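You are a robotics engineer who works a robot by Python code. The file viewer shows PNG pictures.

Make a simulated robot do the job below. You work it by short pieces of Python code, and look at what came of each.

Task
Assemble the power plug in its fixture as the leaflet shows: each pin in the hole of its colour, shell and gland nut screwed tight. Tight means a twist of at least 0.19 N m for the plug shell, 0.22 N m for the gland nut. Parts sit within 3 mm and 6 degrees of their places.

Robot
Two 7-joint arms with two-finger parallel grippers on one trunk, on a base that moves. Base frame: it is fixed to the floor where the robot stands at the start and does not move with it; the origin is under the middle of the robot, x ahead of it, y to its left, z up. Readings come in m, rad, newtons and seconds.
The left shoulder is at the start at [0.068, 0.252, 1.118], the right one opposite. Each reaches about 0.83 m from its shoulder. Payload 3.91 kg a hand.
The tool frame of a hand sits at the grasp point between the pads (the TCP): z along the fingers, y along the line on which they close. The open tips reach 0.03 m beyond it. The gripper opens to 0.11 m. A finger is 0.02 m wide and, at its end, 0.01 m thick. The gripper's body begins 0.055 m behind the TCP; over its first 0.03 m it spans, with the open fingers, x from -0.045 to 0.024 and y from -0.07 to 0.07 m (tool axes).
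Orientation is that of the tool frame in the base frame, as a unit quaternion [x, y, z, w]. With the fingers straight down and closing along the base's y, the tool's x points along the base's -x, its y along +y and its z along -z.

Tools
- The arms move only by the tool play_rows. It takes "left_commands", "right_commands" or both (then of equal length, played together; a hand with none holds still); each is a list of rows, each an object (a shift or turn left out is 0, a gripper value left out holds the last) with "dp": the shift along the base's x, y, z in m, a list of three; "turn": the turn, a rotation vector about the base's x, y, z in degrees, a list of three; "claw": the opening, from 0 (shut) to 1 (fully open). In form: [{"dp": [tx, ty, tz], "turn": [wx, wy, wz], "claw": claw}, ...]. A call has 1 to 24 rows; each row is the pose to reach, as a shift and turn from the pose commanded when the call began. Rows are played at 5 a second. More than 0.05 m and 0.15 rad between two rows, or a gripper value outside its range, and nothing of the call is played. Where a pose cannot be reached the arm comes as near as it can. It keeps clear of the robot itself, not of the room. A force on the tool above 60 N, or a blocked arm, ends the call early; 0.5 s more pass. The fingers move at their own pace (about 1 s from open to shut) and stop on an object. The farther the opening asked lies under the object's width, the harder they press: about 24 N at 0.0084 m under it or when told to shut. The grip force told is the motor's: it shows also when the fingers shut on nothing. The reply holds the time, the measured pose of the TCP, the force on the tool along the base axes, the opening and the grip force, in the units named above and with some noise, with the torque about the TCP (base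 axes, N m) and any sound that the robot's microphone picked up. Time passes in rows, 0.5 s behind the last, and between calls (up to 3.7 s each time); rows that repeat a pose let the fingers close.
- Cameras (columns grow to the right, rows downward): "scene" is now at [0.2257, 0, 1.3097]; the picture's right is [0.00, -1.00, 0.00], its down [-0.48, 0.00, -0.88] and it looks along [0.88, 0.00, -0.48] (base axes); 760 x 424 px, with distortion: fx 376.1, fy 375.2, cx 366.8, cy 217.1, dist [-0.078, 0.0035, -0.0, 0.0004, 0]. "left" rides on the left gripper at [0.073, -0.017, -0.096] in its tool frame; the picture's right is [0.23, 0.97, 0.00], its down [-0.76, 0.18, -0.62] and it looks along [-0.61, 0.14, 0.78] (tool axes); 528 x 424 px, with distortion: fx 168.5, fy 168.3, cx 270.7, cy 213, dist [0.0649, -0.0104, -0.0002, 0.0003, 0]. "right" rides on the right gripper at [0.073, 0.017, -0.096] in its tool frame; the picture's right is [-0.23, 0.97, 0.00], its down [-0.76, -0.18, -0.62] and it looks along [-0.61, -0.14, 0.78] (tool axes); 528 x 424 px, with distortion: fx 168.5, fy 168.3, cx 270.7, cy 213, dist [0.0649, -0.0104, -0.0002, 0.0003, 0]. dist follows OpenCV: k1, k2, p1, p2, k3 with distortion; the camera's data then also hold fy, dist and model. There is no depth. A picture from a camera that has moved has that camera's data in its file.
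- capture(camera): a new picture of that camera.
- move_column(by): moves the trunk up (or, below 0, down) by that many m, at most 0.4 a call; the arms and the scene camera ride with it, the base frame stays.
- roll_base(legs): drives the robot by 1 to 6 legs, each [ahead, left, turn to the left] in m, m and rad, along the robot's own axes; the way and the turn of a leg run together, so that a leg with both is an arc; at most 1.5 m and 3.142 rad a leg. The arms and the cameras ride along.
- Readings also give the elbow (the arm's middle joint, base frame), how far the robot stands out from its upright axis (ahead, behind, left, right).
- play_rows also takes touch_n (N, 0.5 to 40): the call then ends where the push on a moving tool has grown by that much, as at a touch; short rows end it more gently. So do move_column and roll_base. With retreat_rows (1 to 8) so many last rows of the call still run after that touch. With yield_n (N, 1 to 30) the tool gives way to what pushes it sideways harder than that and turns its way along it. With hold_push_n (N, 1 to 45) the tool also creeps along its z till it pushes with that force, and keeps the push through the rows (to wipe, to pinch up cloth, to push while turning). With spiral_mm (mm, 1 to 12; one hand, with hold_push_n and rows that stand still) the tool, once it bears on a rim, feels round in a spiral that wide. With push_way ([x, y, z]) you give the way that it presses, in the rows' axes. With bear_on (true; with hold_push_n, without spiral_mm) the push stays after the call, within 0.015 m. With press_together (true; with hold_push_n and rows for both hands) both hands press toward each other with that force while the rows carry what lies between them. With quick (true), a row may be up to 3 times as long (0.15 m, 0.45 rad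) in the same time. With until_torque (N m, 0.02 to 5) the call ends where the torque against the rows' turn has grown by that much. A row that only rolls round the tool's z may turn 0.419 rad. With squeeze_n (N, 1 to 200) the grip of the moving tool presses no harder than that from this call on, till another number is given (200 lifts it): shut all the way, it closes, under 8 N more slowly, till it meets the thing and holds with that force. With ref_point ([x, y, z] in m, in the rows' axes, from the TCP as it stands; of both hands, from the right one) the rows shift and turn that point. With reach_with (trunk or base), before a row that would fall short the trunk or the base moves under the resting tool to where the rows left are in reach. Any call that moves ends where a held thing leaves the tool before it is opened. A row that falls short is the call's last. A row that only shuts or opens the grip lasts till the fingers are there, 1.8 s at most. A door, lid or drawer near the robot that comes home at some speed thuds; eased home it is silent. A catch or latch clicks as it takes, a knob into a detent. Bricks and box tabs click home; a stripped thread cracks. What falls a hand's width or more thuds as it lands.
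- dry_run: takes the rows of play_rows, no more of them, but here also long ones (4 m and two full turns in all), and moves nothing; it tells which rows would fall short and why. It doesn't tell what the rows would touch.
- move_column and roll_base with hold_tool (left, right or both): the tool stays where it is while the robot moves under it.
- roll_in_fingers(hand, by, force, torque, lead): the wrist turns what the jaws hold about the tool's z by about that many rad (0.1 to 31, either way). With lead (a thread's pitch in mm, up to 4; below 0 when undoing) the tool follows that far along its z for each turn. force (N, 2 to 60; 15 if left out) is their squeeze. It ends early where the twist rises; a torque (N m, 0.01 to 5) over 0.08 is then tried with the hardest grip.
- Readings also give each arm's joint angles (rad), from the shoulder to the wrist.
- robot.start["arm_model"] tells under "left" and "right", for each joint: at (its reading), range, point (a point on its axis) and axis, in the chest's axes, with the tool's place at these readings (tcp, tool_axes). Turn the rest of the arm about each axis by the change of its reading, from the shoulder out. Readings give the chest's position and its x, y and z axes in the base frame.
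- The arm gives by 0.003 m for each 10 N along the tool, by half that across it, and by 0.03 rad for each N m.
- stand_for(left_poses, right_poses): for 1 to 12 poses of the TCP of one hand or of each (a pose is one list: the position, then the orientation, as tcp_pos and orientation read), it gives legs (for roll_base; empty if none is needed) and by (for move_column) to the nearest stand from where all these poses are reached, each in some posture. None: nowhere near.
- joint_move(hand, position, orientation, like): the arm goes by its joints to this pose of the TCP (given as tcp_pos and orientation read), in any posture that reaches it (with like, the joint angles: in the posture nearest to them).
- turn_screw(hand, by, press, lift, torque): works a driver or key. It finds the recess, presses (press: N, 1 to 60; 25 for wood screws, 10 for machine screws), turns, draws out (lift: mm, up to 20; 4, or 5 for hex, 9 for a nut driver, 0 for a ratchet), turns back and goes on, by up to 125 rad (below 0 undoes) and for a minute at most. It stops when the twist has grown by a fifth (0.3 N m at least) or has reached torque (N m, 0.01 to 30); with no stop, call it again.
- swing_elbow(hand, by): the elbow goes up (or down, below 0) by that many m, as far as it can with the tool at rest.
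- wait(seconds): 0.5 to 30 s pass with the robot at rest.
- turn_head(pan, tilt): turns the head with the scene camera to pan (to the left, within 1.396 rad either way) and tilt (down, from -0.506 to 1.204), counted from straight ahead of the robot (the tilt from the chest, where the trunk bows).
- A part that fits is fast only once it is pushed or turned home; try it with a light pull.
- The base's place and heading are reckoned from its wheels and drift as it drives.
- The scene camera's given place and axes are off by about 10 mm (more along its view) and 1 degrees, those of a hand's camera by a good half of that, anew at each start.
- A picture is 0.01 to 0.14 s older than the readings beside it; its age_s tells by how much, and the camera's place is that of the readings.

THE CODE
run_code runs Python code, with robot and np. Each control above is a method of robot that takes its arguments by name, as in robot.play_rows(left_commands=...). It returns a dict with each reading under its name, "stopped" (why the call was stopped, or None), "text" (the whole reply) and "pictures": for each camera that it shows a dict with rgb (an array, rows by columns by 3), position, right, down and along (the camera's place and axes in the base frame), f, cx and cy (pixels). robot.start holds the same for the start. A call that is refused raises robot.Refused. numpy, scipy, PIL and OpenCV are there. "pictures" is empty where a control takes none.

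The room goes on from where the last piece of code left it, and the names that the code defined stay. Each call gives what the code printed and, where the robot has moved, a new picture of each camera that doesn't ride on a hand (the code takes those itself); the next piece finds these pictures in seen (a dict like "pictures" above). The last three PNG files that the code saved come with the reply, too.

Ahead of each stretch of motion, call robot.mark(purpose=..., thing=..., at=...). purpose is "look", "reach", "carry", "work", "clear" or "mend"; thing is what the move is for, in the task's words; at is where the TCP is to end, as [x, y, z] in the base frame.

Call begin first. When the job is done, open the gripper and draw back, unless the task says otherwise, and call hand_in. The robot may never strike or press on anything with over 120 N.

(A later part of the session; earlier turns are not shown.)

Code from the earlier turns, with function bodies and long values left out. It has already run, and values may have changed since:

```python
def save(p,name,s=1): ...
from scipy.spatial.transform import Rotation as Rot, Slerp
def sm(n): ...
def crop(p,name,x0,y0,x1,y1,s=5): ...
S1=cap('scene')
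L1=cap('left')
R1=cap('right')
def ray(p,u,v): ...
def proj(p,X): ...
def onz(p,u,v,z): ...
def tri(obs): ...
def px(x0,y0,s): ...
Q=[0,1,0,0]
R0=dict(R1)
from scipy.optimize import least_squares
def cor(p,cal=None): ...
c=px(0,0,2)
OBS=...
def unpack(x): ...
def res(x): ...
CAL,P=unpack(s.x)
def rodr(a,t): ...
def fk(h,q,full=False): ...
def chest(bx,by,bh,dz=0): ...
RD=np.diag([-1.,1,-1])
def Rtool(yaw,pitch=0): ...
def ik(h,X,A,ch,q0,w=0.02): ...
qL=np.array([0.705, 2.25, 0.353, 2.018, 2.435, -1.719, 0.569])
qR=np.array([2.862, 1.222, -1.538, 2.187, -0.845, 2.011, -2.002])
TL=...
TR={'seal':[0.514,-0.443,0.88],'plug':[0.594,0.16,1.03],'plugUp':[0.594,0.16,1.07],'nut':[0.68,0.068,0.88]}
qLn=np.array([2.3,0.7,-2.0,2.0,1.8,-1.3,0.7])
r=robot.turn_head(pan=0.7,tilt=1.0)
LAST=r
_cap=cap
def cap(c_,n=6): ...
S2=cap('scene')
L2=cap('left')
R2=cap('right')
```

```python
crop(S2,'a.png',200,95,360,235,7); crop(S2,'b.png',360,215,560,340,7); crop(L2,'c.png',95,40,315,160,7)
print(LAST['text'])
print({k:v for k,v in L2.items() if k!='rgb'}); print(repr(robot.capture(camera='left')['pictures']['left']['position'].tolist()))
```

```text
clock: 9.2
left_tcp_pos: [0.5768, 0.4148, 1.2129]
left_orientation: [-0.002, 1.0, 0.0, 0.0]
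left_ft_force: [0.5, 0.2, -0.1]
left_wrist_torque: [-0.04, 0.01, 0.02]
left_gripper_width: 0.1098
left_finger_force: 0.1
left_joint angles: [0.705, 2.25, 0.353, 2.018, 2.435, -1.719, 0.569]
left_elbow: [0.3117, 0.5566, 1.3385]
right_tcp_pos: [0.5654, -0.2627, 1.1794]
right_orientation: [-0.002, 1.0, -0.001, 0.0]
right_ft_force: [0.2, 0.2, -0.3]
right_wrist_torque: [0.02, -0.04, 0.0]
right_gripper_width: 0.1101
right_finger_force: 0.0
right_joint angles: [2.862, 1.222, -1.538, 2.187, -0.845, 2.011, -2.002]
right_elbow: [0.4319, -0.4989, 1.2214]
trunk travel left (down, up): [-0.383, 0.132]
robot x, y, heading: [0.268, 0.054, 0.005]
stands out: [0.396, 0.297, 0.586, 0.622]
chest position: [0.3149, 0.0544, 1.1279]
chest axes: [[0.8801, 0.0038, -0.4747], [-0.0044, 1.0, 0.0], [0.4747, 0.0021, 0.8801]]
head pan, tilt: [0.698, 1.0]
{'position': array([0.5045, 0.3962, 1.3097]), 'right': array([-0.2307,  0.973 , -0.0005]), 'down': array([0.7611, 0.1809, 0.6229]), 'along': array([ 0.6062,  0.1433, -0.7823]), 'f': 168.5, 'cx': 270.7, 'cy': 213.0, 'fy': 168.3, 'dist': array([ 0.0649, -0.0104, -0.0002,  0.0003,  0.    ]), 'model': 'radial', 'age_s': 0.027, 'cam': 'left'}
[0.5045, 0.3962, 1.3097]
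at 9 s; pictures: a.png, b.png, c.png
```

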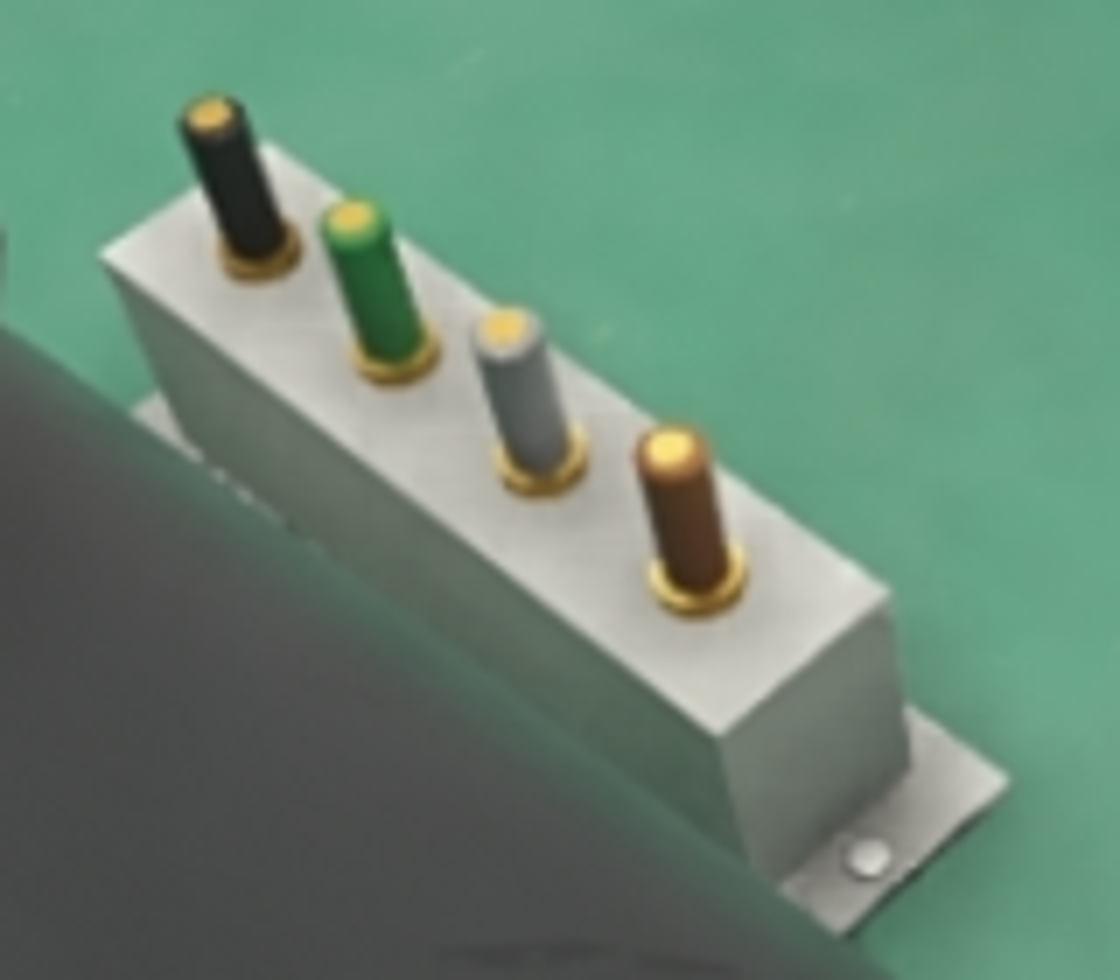

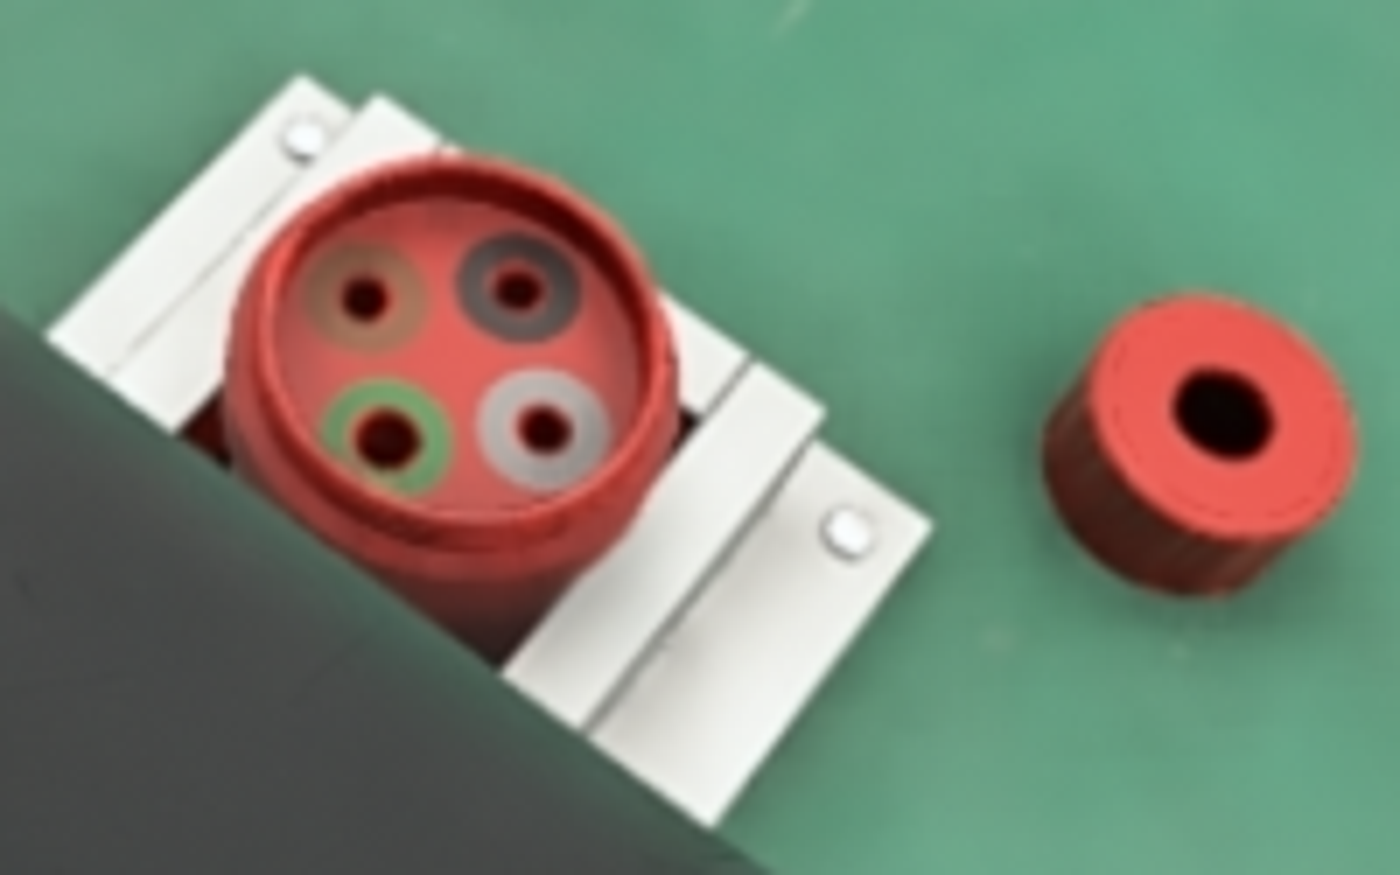

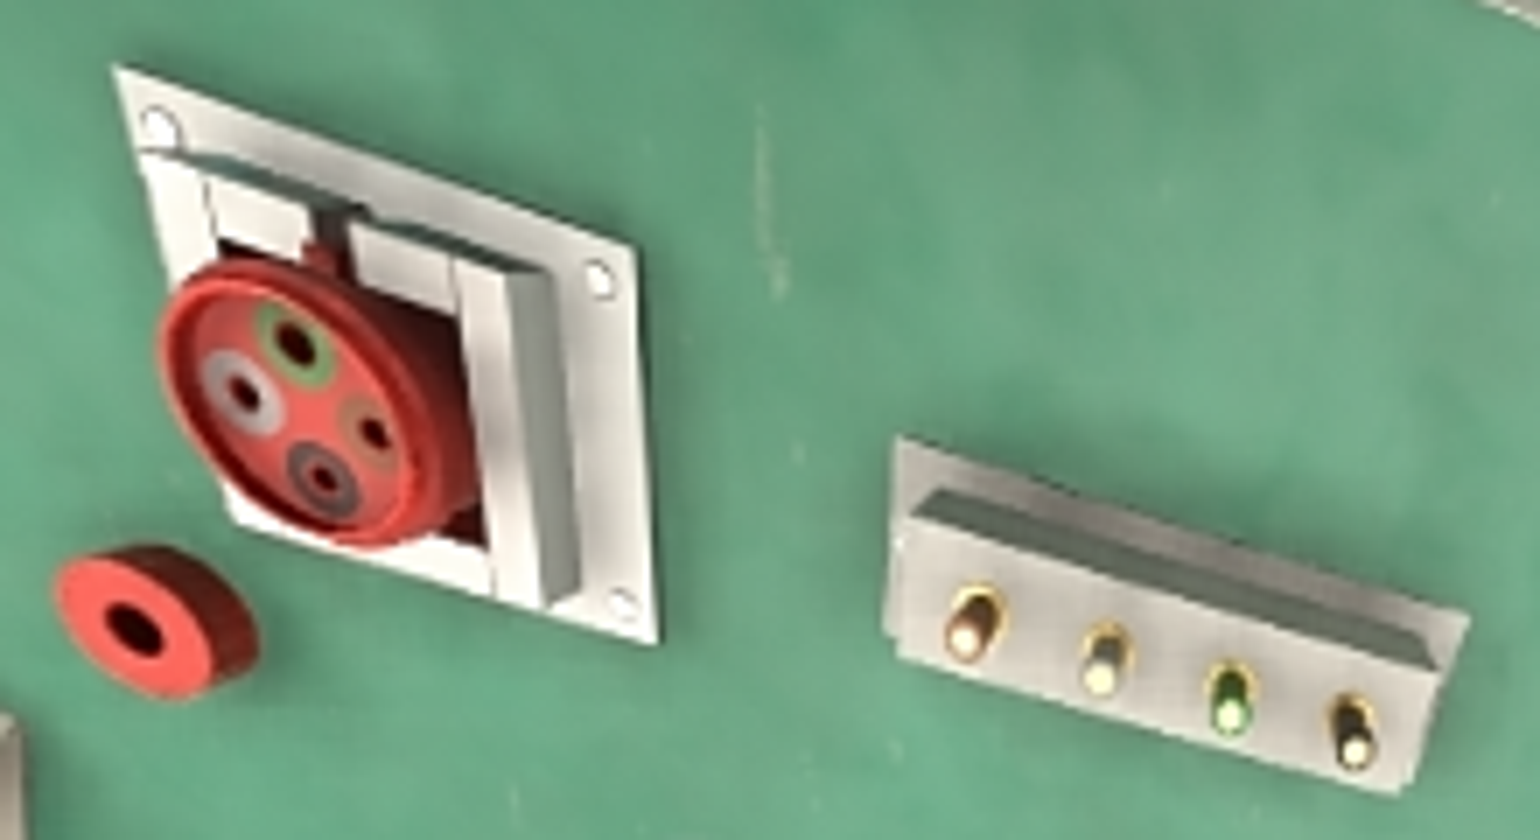

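```python
crop(S2,'d.png',400,35,550,140,8); crop(R2,'e.png',400,25,528,250,5); crop(R2,'f.png',125,40,405,260,5)
```

```text
at 9 s; pictures: d.png, e.png, f.png
```

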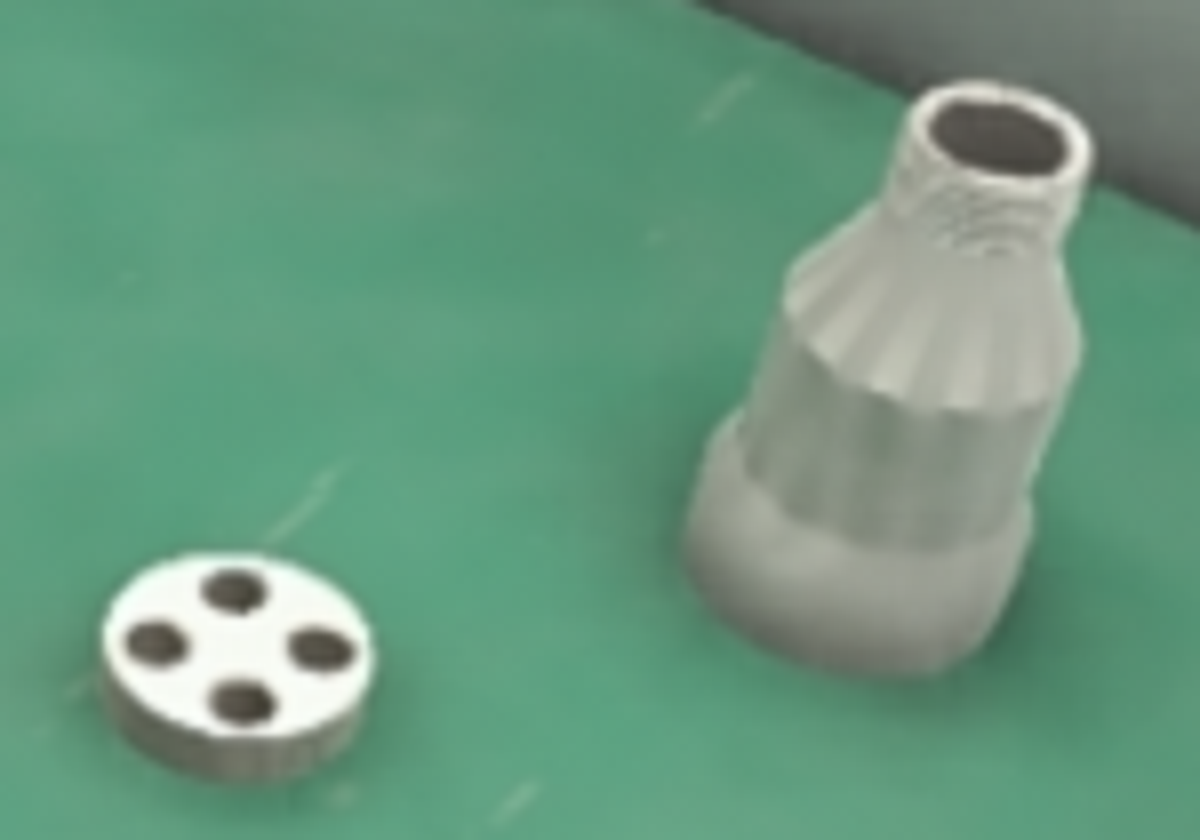

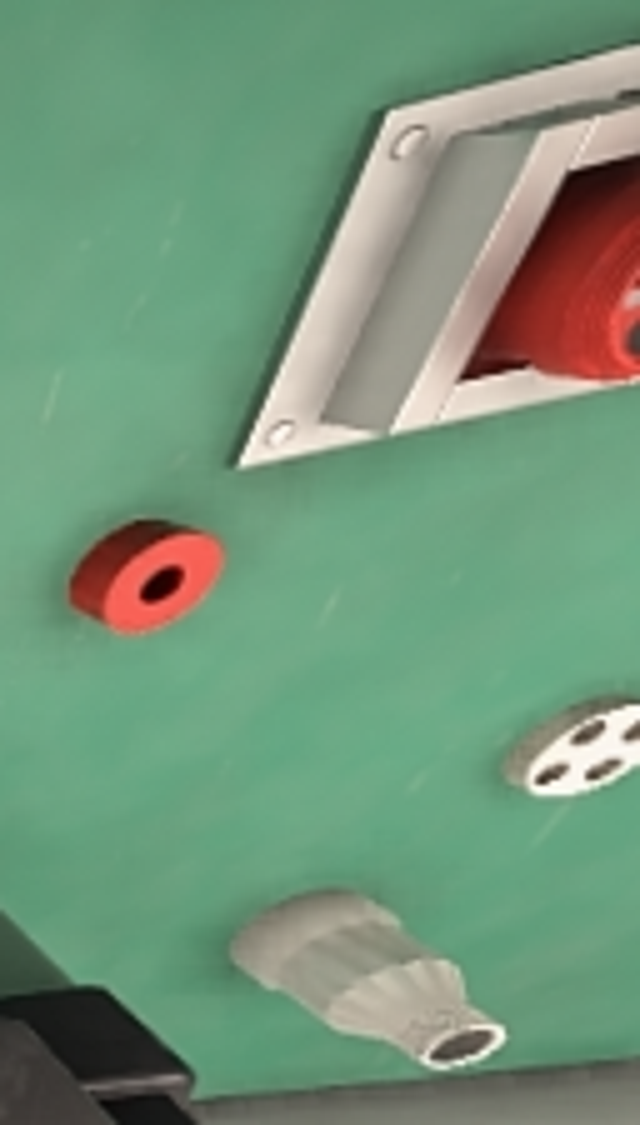

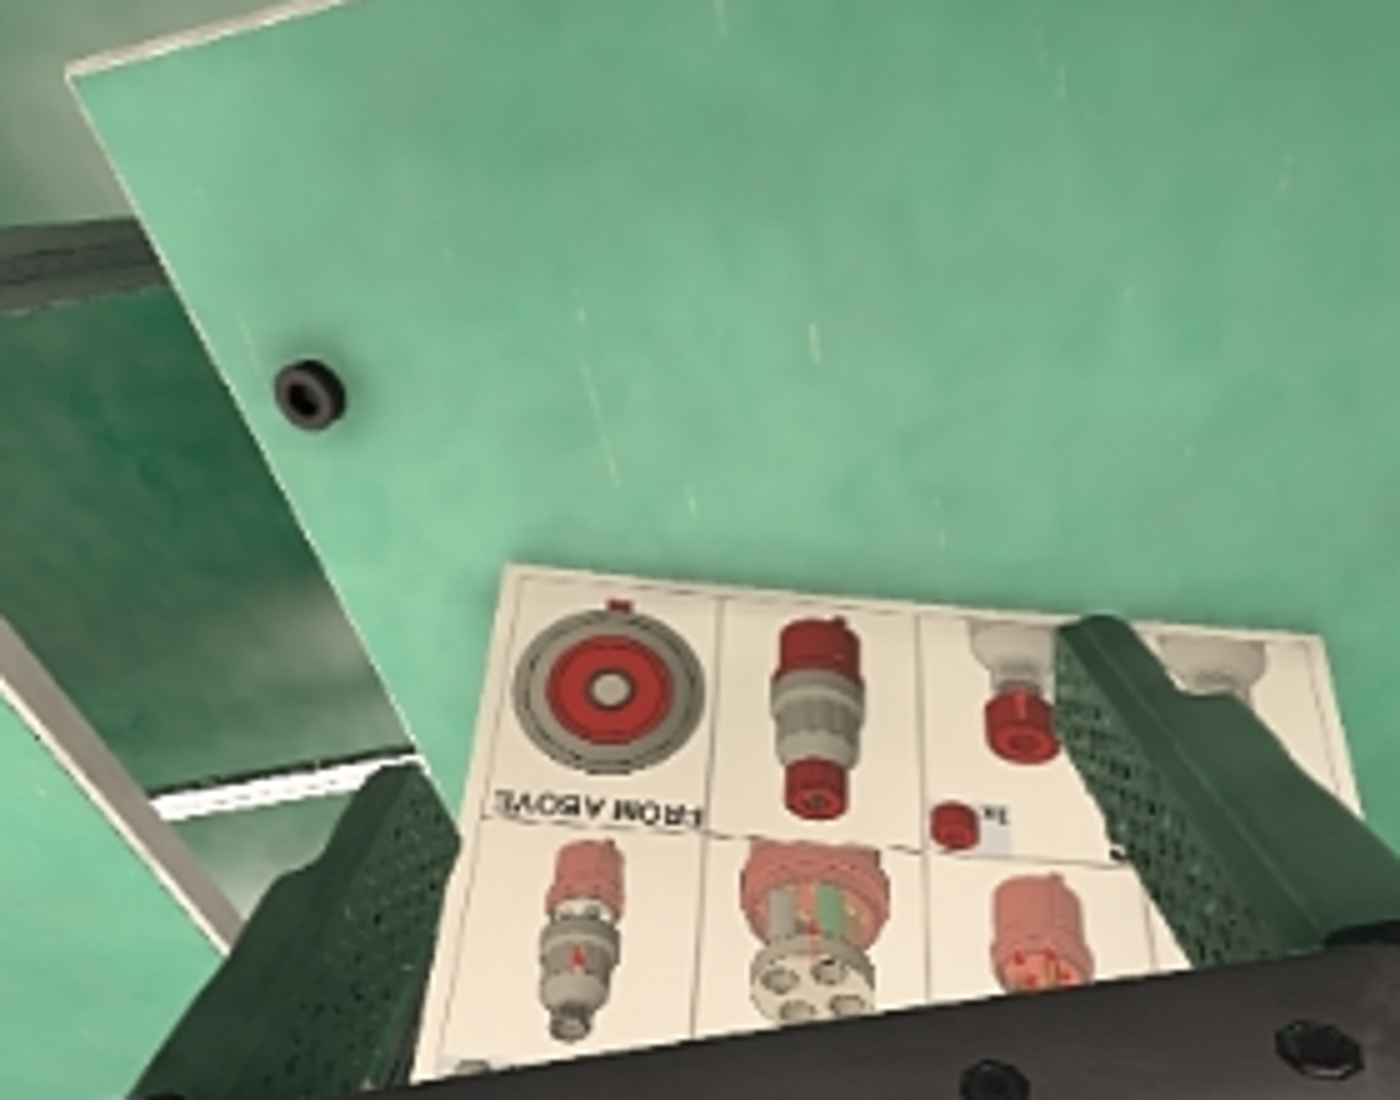

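```python
a=px(200,95,7); b=px(360,215,7); cc=px(95,40,7); d=px(400,35,8); e=px(400,25,5); f=px(125,40,5)
def add(p,fn,**kw):
    for k,v in kw.items():
        OBS[k]=[o for o in OBS.get(k,[]) if o[0] is not p]+[(p,*fn(*v))]
add(S2,a,black=(209,114),green=(351,217),grey=(504,327),brown=(671,447),rtNL=(98,256),rtNR=(721,736),rtFR=(892,593),rtFL=(268,141),rackFR=(1011,777))
add(S2,b,hbrown=(365,298),hblack=(519,289),hgreen=(387,439),hgrey=(545,430),fixFL=(302,71),ftFL=(379,92),ftFR=(827,410),fixFR=(935,523),nut=(1223,414))
add(L2,cc,fixNR=(110,63),fixNL=(636,249),fixFL=(659,646),ftNL=(503,276),ftFL=(542,612),hgreen=(297,344),hgrey=(244,394),hbrown=(374,432),hblack=(323,477),nut=(134,629),
    brown=(966,638),grey=(1100,677),green=(1229,716),black=(1354,751),rackNR=(898,435),rackNL=(1471,618),rtNR=(911,516),rtNL=(1441,672),rtFR=(897,655),rtFL=(1398,796))
add(S2,d,disc=(239,646),shell=(1000,137))
add(L2,c,disc=(440.5,397.5))
add(R2,e,fixNR=(387,112),fixFR=(236,469),nut=(162,583),shell=(462,1045),ftNR=(540,131),ftFR=(388,435))
add(R2,f,seal=(304,399),corner=(66,75))
ZG=[['black','green','grey','brown'],['rackNL','rackNR','rackFR','fixNL','fixNR','fixFR','fixFL','corner'],['rtNL','rtNR','rtFR','rtFL'],['ftNR','ftFR','ftNL','ftFL'],['hgrey','hblack','hbrown','hgreen']]
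for p_ in (S1,L1,R0,R1): p_['old']=True
from scipy.sparse import lil_matrix
def corv(p,cal=None,dv=None,off=None):
    q=cor(p,cal); dv=p.get('dv',np.zeros(6)) if dv is None else dv
    Rr=Rot.from_rotvec(dv[:3]).as_matrix(); q['position']=q['position']+dv[3:]
    if p.get('old'):
        off=OFF if off is None else off
        Rz=rodr([0,0,1],off[2]); Rr=Rz@Rr; q['position']=Rz@q['position']+[off[0],off[1],0]
    for k in('right','down','along'): q[k]=Rr@q[k]
    return q
OFF=np.zeros(3)
def BA(show=True):
    global CAL,P,OFF
    names=[n for n in OBS if len(OBS[n])>1]; views=[]
    for n in names:
        for o in OBS[n]:
            if not any(o[0] is v for v in views): views.append(o[0])
    idx=[[(j,o[1],o[2]) for j,n in enumerate(names) for o in OBS[n] if o[0] is v] for v in views]
    idx=[(np.array([i[0] for i in I]),np.array([i[1:] for i in I])) for I in idx]
    nv=len(views); ZI=[[names.index(n) for n in g if n in names] for g in ZG]; zo=np.array([0.003 if n=='corner' else 0 for n in names])
    def un(x): return {k:x[6*i:6*i+6] for i,k in enumerate(['scene','left','right'])},x[18:21],x[21:21+6*nv].reshape(-1,6),x[21+6*nv:].reshape(-1,3)
    def rs(x):
        cal,off,dv,PP=un(x); r=[]
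        for v,d_,(I,uv) in zip(views,dv,idx): r.append(((proj(corv(v,cal,d_,off),PP[I])-uv)/0.2).ravel())
        for k in cal:
            s=1 if k=='scene' else 0.55
            r+=[cal[k][:3]/(0.012*s),cal[k][3:]/(0.008*s)]
        r+=[off/0.005,(dv[:,:3]/0.001).ravel(),(dv[:,3:]/0.0008).ravel()]
        for g in ZI:
            if g: z=PP[g,2]+zo[g]; r.append((z-z.mean())/0.0002)
        return np.concatenate(r)
    x0=np.concatenate([CAL['scene'],CAL['left'],CAL['right'],OFF]+[v.get('dv',np.zeros(6)) for v in views]+[P[n] if n in P else tri([(corv(o[0]),o[1],o[2]) for o in OBS[n]])[0] for n in names])
    s=least_squares(rs,x0,loss='soft_l1',f_scale=1.5,x_scale=0.003)
    CAL,OFF,dv,PP=un(s.x); P={n:PP[j] for j,n in enumerate(names)}
    for v,d_,(I,uv) in zip(views,dv,idx):
        v['dv']=d_; er=proj(corv(v),PP[I])-uv; w=np.argmax(np.linalg.norm(er,axis=1))
        if show: print(v['cam'],np.round(d_*1000,1),'rms',round(np.sqrt(np.mean(er**2)),2),names[I[w]],np.round(er[w],2))
    if show: print(CAL,OFF)
BA()
for n in P: print(n,P[n])
CH=(np.array(LAST['chest position']),np.array(LAST['chest axes']).T)
qt,er,mg=ik('left',[0.598,0.3375,1.0],Rtool(0),CH,np.array([2.3,1.2,-1.5,2.3,1.8,-1.7,1.1])); print(qt,er,mg)
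for t in np.linspace(0,1,9):
    X,A,pts=fk('left',qL+(qt-qL)*t,True); print(CH[0]+CH[1]@X,(CH[1]@A)[:,2],CH[0]+CH[1]@pts[3])
```

```text
scene [ 0.4 -0.2 -0.6 -0.   0.4  0.7] rms 0.22 rackNL [-0.04 -0.89]
left [ 0.1 -0.1 -0.3  0.  -0.1  0.3] rms 0.13 fixNL [ 0.09 -0.4 ]
right [ 0.4 -0.1  0.4  0.3  0.2  0.5] rms 0.22 corner [0.05 0.64]
scene [-0.3  0.   0.7  0.1 -0.4 -0.8] rms 0.13 rtNR [ 0.11 -0.35]
left [ 0.  -0.   0.4 -0.   0.  -0.3] rms 0.22 rackNR [-0.86 -0.19]
right [-0.7  0.2  1.  -0.1 -0.7  0.4] rms 0.26 corner [0.06 1.07]
right [ 0.  -0.3 -2.3 -0.2  0.5 -0.8] rms 0.32 seal [ 1.11 -0.02]
{'scene': array([-0.0018,  0.0053,  0.0057,  0.0004,  0.0087,  0.0138]), 'left': array([-0.0069,  0.0046, -0.0028, -0.0021, -0.0017, -0.0009]), 'right': array([-0.012 , -0.0097, -0.0044,  0.0019,  0.0001, -0.0058])} [ 0.007  -0.0037  0.0067]
black [0.6094 0.4586 0.9366]
green [0.6084 0.419  0.9365]
grey [0.6076 0.3795 0.9365]
brown [0.6069 0.3401 0.9364]
rackNL [0.5807 0.4983 0.8517]
rackNR [0.5767 0.3005 0.8515]
rtNL [0.5901 0.484  0.902 ]
rtNR [0.5875 0.316  0.902 ]
rtFR [0.6261 0.3149 0.902 ]
fixNL [0.5511 0.2272 0.852 ]
fixNR [0.5481 0.0977 0.8523]
fixFR [0.6568 0.0955 0.8519]
ftNR [0.5607 0.1196 0.8848]
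ftFR [0.6451 0.118  0.8846]
ftNL [0.5625 0.2044 0.8848]
seal [ 0.5261 -0.4452  0.8586]
nut [0.6919 0.0692 0.8709]
disc [0.8388 0.3085 0.856 ]
shell [0.952  0.2368 0.9401]
hgrey [0.6031 0.1459 0.9108]
hblack [0.6186 0.1609 0.9109]
hbrown [0.6034 0.177  0.9109]
corner [ 0.4181 -0.4781  0.8487]
rtFL [0.6302 0.4832 0.902 ]
hgreen [0.5879 0.162  0.9108]
fixFL [0.6598 0.2247 0.8519]
ftFL [0.6469 0.2027 0.8848]
[ 2.2102  1.2378 -1.4421  2.4385  1.8057 -1.7047  1.2151] 2.409286585031204e-05 0.07480921250287365
[0.5769 0.4147 1.2148] [ 0.0006  0.     -1.    ] [0.3125 0.5588 1.3366]
[0.5648 0.4539 1.1839] [ 0.019  -0.0677 -0.9975] [0.2885 0.5875 1.294 ]
[0.5593 0.473  1.1452] [ 0.0227 -0.1378 -0.9902] [0.2802 0.6105 1.2473]
[0.5616 0.4726 1.1054] [ 0.0129 -0.197  -0.9803] [0.2879 0.627  1.2021]
[0.5699 0.4557 1.07  ] [-0.0068 -0.2323 -0.9726] [0.3101 0.6369 1.1635]
[0.5805 0.4276 1.0422] [-0.029  -0.2334 -0.9719] [0.3436 0.6399 1.1359]
[0.5898 0.3943 1.0224] [-0.0426 -0.1945 -0.98  ] [0.384  0.6364 1.1225]
[0.5956 0.3624 1.009 ] [-0.0358 -0.1151 -0.9927] [0.4261 0.6268 1.1246]
[0.598  0.3375 1.    ] [-0.0001 -0.0001 -1.    ] [0.4649 0.6118 1.142 ]
at 9 s; pictures: none, as the robot has not moved
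```

```python
YAW=-1.3
CMD={'left':[np.array([0.607,0.340,1.02]),Rtool(YAW)],'right':[np.array([0.565,-0.263,1.1793]),Rtool(0.25)]}
def quat(A): return Rot.from_matrix(A).as_quat().tolist()
robot.mark(purpose="reach",thing="brown pin",at=[0.607,0.340,0.95])
r=robot.joint_move(hand='left',position=CMD['left'][0].tolist(),orientation=quat(CMD['left'][1]),like=qt.tolist()); LAST=r
print(r['text'])
L3=cap('left'); save(L3,'a.png',2); print(L3['position'])
```

```text
clock: 13.0
left_tcp_pos: [0.6075, 0.3412, 1.0214]
left_orientation: [0.013, 1.0, -0.002, 0.0]
left_ft_force: [-0.4, 0.0, 0.0]
left_wrist_torque: [-0.02, -0.01, 0.0]
left_gripper_width: 0.1098
left_finger_force: 0.1
left_joint angles: [2.176, 1.215, -1.346, 2.386, 1.845, -1.765, 1.175]
left_elbow: [0.472, 0.6111, 1.1426]
right_tcp_pos: [0.5655, -0.2628, 1.1792]
right_orientation: [-0.002, 1.0, -0.001, 0.0]
right_ft_force: [-0.7, 0.2, -0.2]
right_wrist_torque: [0.02, 0.01, -0.01]
right_gripper_width: 0.1101
right_finger_force: 0.0
right_joint angles: [2.873, 1.223, -1.557, 2.19, -0.846, 2.004, -2.007]
right_elbow: [0.4331, -0.5014, 1.224]
trunk travel left (down, up): [-0.383, 0.132]
robot x, y, heading: [0.268, 0.054, 0.005]
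stands out: [0.396, 0.297, 0.62, 0.622]
chest position: [0.3148, 0.0555, 1.1296]
chest axes: [[0.881, 0.0039, -0.4731], [-0.0044, 1.0, 0.0], [0.4731, 0.0021, 0.881]]
head pan, tilt: [0.698, 1.0]
[0.5347 0.3233 1.1159]
at 13 s; pictures: scene, a.png
```

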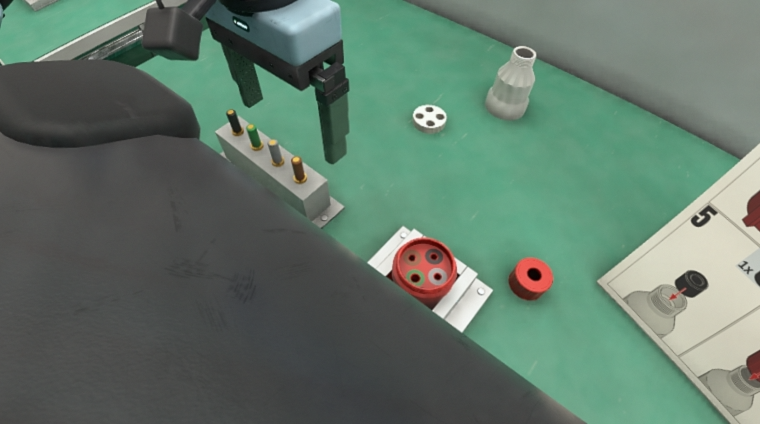

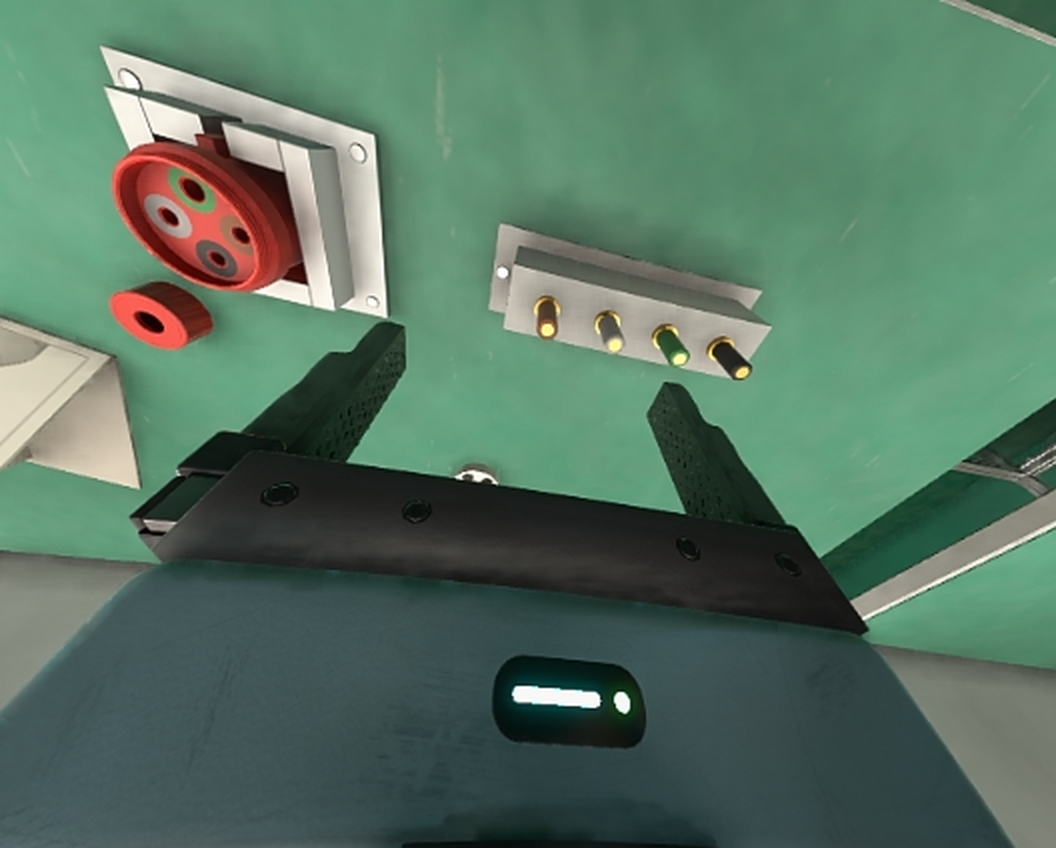

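```python
S3=cap('scene')
crop(L3,'a.png',40,15,210,185,7); crop(L3,'b.png',170,105,400,230,7); crop(S3,'c.png',200,20,360,200,6)
for n in P: print(n,np.round(proj(cor(L3),P[n])[0],1),end='; ')
```

```text
black [371.3 186.2]; green [340.1 179.4]; grey [307.8 172.3]; brown [274.1 164.9]; rackNL [381.7 145.2]; rackNR [249.3 111. ]; rtNL [386.5 163. ]; rtNR [257.2 132.7]; rtFR [251.7 164. ]; fixNL [188.5  68.2]; fixNR [50.3 22.9]; fixFR [ 96.4 136.2]; ftNR [52.1 43.3]; ftFR [ 92.5 138.1]; ftNL [154.1  75. ]; seal [58983.  23151.1]; nut [ 74.5 160.9]; disc [237.8 242.5]; shell [194.1 300.9]; hgrey [ 84.6 108.6]; hblack [108.6 129.4]; hbrown [120.8 117.6]; corner [16768182.   8546439.8]; rtFL [367.5 189.5]; hgreen [96.8 95. ]; fixFL [194.6 159.2]; ftFL [168.  155.6];
at 13 s; pictures: a.png, b.png, c.png
```

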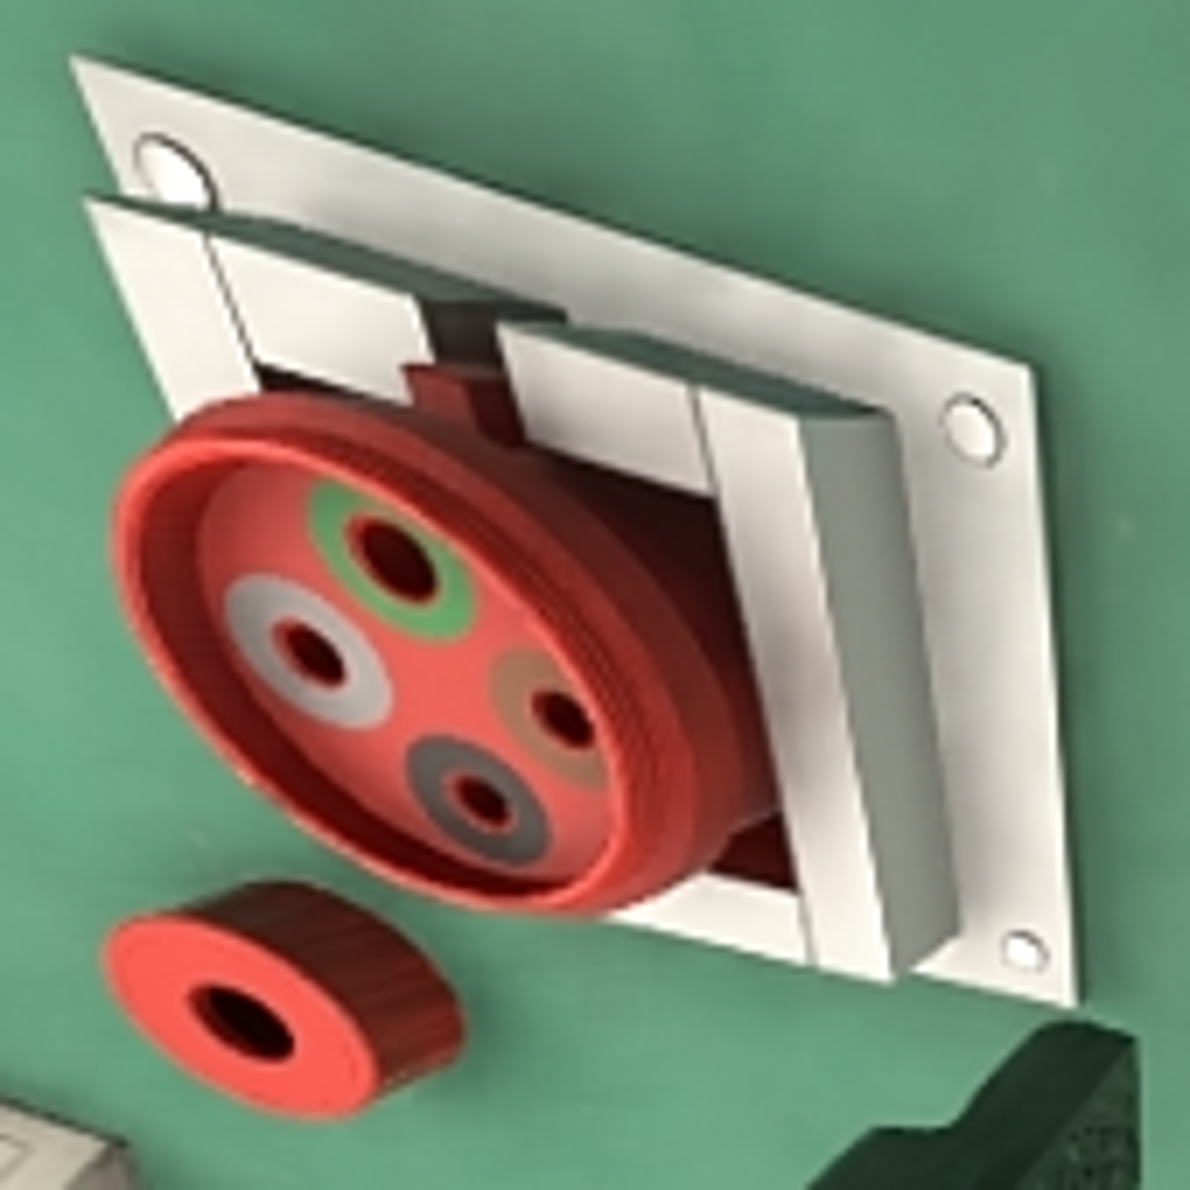

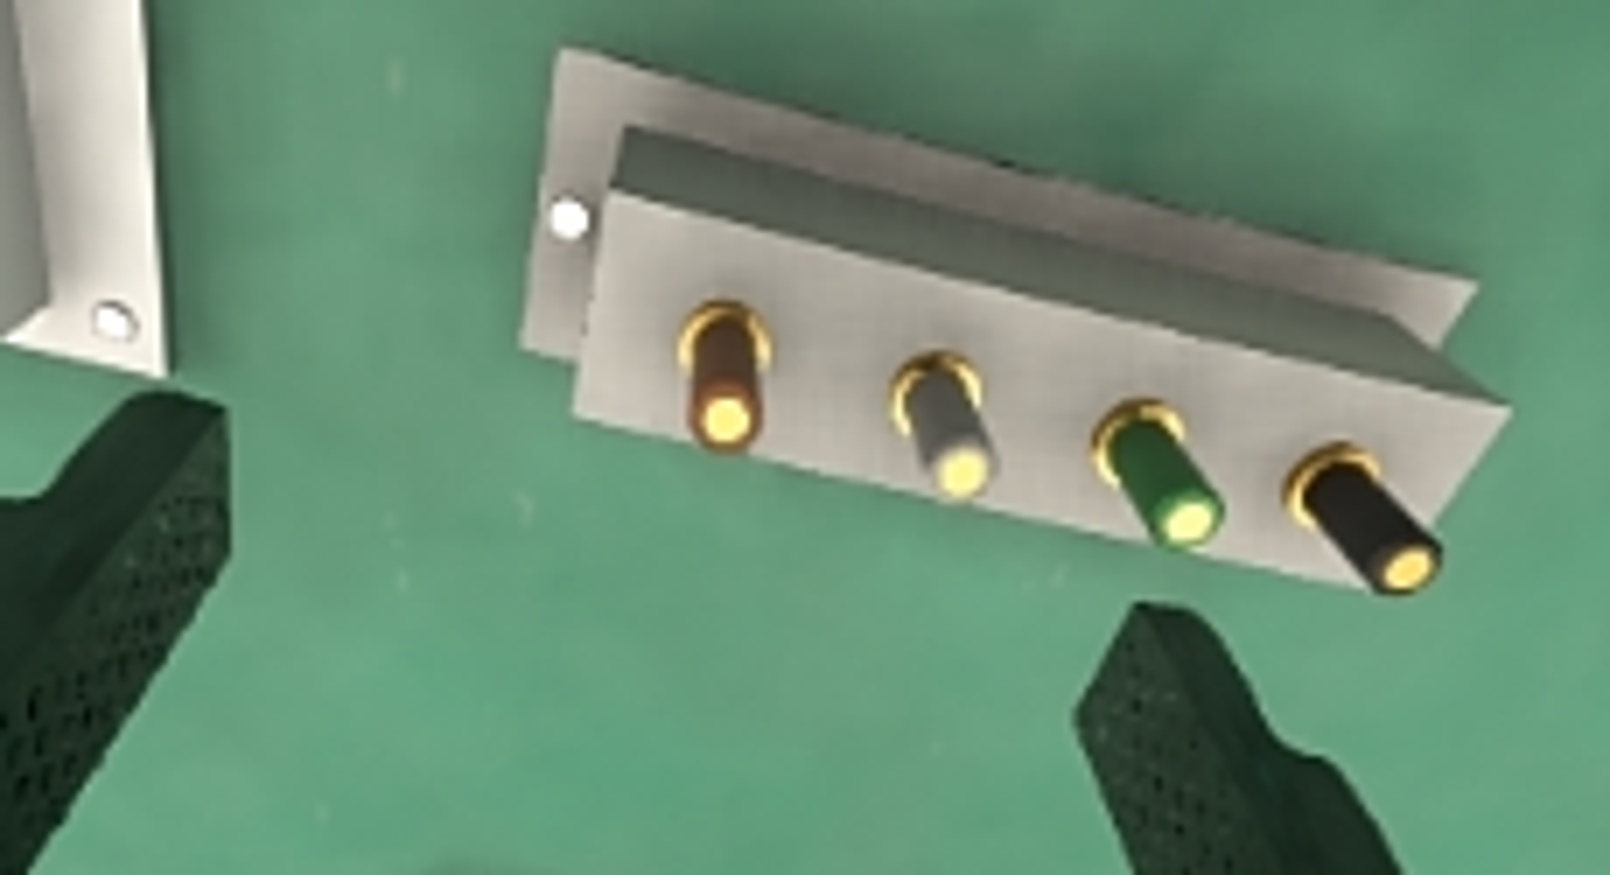

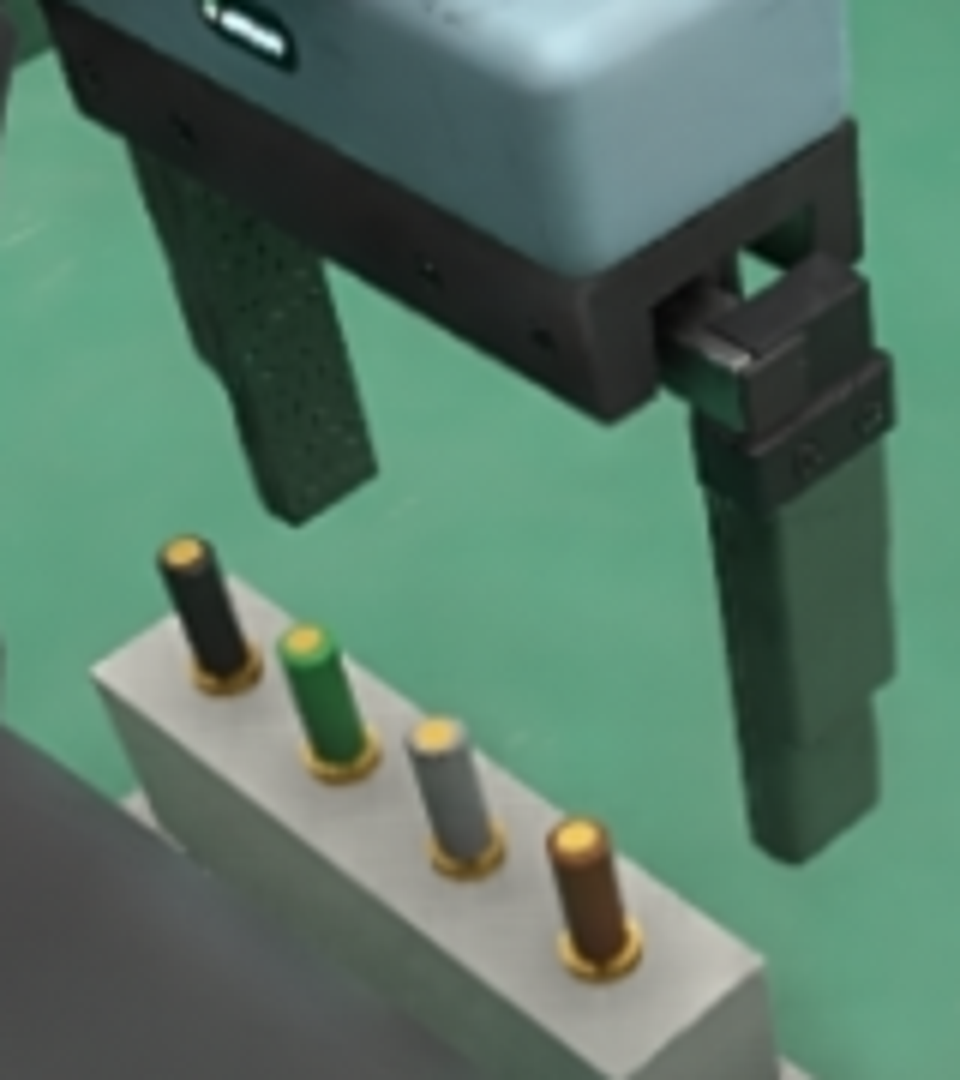

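```python
a=px(40,15,7); b=px(170,105,7); cc=px(200,20,6)
add(L3,a,fixNR=(67,53),fixNL=(1032,369),fixFL=(1079,1008),ftNR=(81,196),ftNL=(800,418),ftFL=(895,985),hgreen=(394,559),hgrey=(311,654),hblack=(481,800),hbrown=(565,718),nut=(242,1021))
add(L3,b,brown=(725,418),grey=(961,471),green=(1188,521),black=(1405,569),rackNR=(559,45),rackNL=(1481,283),rackFR=(520,349),rtNR=(609,191),rtNL=(1515,408),rtFR=(572,414))
BA()
for n in P: print(n,P[n])
CAMT={'left':(np.array([0.073,-0.017,-0.096]),RD.T@np.stack([L1['right'],L1['down'],L1['along']],1)),'right':(np.array([0.073,0.017,-0.096]),RD.T@np.stack([R0['right'],R0['down'],R0['along']],1))}
def toolcam(h,ref):
    p=dict(ref); p['position']=CAMT[h][0]; p['right'],p['down'],p['along']=CAMT[h][1].T; return cor(p)
TC=toolcam('left',L3)
for uv in [(228,407),(232,555),(1135,601),(1072,714)]: print(onz(TC,*b(*uv),0.03))
for uv,uv2 in [((1135,601),(296,528)),((1072,714),(380,472))]: print(tri([(corv(L3),*b(*uv)),(cor(S3),*cc(*uv2))]))
Lc=corv(L3)
print('sleeve',np.linalg.norm(onz(Lc,*b(689,410),0.935)-onz(Lc,*b(762,426),0.935)),'collar',np.linalg.norm(onz(Lc,*b(678,335),0.904)-onz(Lc,*b(772,355),0.904)))
Sc=corv(S2); b2=px(360,215,7)
print('hole',np.linalg.norm(onz(Sc,*b2(341,298),0.911)-onz(Sc,*b2(389,298),0.911)),np.linalg.norm(onz(Sc,*b2(354,439),0.911)-onz(Sc,*b2(420,439),0.911)))
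```

```text
scene [ 0.4 -0.1 -0.6 -0.   0.4  0.6] rms 0.23 rackNL [-0.04 -0.93]
left [ 0.1  0.  -0.5 -0.1 -0.2  0.2] rms 0.13 fixNL [-0.03 -0.46]
right [ 0.5 -0.1  0.4  0.3  0.4  0.5] rms 0.23 corner [0.04 0.66]
scene [-0.3 -0.1  0.6  0.1 -0.4 -0.8] rms 0.15 rackFR [-0.07 -0.41]
left [-0.   0.3  0.3 -0.1 -0.3 -0.4] rms 0.2 rackNL [-0.1  -0.55]
left [-0.  -0.4  0.2  0.1  0.4  0.1] rms 0.13 fixNL [0.5  0.05]
right [-0.7  0.2  1.  -0.1 -0.7  0.3] rms 0.27 corner [0.08 1.08]
right [-0.1 -0.3 -2.5 -0.3  0.3 -0.8] rms 0.33 seal [ 1.12 -0.02]
{'scene': array([-0.0015,  0.0053,  0.006 ,  0.0004,  0.0088,  0.0138]), 'left': array([-0.0074,  0.0044, -0.0029, -0.0015, -0.0015, -0.0009]), 'right': array([-0.0121, -0.0097, -0.004 ,  0.0016, -0.0001, -0.0058])} [ 0.0067 -0.0037  0.0065]
black [0.6097 0.4587 0.9364]
green [0.6086 0.4191 0.9364]
grey [0.6077 0.3795 0.9364]
brown [0.6069 0.3401 0.9363]
rackNL [0.581  0.4987 0.8514]
rackNR [0.577  0.3012 0.851 ]
rtNL [0.5904 0.4844 0.9018]
rtNR [0.5875 0.3161 0.9017]
rtFR [0.6263 0.3151 0.9017]
fixNL [0.551  0.227  0.8519]
fixNR [0.5481 0.0975 0.8521]
fixFR [0.6569 0.0954 0.8516]
ftNR [0.5607 0.1194 0.8845]
ftFR [0.6453 0.1179 0.8843]
ftNL [0.5625 0.2047 0.8844]
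seal [ 0.5259 -0.4456  0.8582]
nut [0.6921 0.069  0.8705]
disc [0.8392 0.3086 0.8557]
shell [0.9525 0.2368 0.9399]
hgrey [0.6032 0.1459 0.9105]
hblack [0.6188 0.161  0.9105]
hbrown [0.6035 0.177  0.9106]
corner [ 0.4177 -0.4784  0.8484]
rtFL [0.6304 0.4835 0.9017]
rackFR [0.6357 0.2999 0.8515]
hgreen [0.588  0.1619 0.9105]
fixFL [0.6598 0.2245 0.8516]
ftFL [0.6472 0.2027 0.8845]
[ 0.0115 -0.0578  0.03  ]
[-0.0072 -0.0578  0.03  ]
[0.012  0.0497 0.03  ]
[-0.0058  0.0496  0.03  ]
(array([0.5978, 0.3889, 0.9898]), [np.float64(0.0003480479799330802), np.float64(0.00034804797993317674)])
(array([0.6165, 0.3888, 0.9893]), [np.float64(0.0007401936566148751), np.float64(0.0007401936566150596)])
sleeve 0.011923205439788925 collar 0.017195289980540193
hole 0.006834786171968866 0.009117753641286915
at 13 s; pictures: none, as the robot has not moved
```

```python
crop(R0,'a.png',175,150,375,230,8); crop(L3,'b.png',170,150,370,230,8)
```

```text
at 13 s; pictures: a.png, b.png
```

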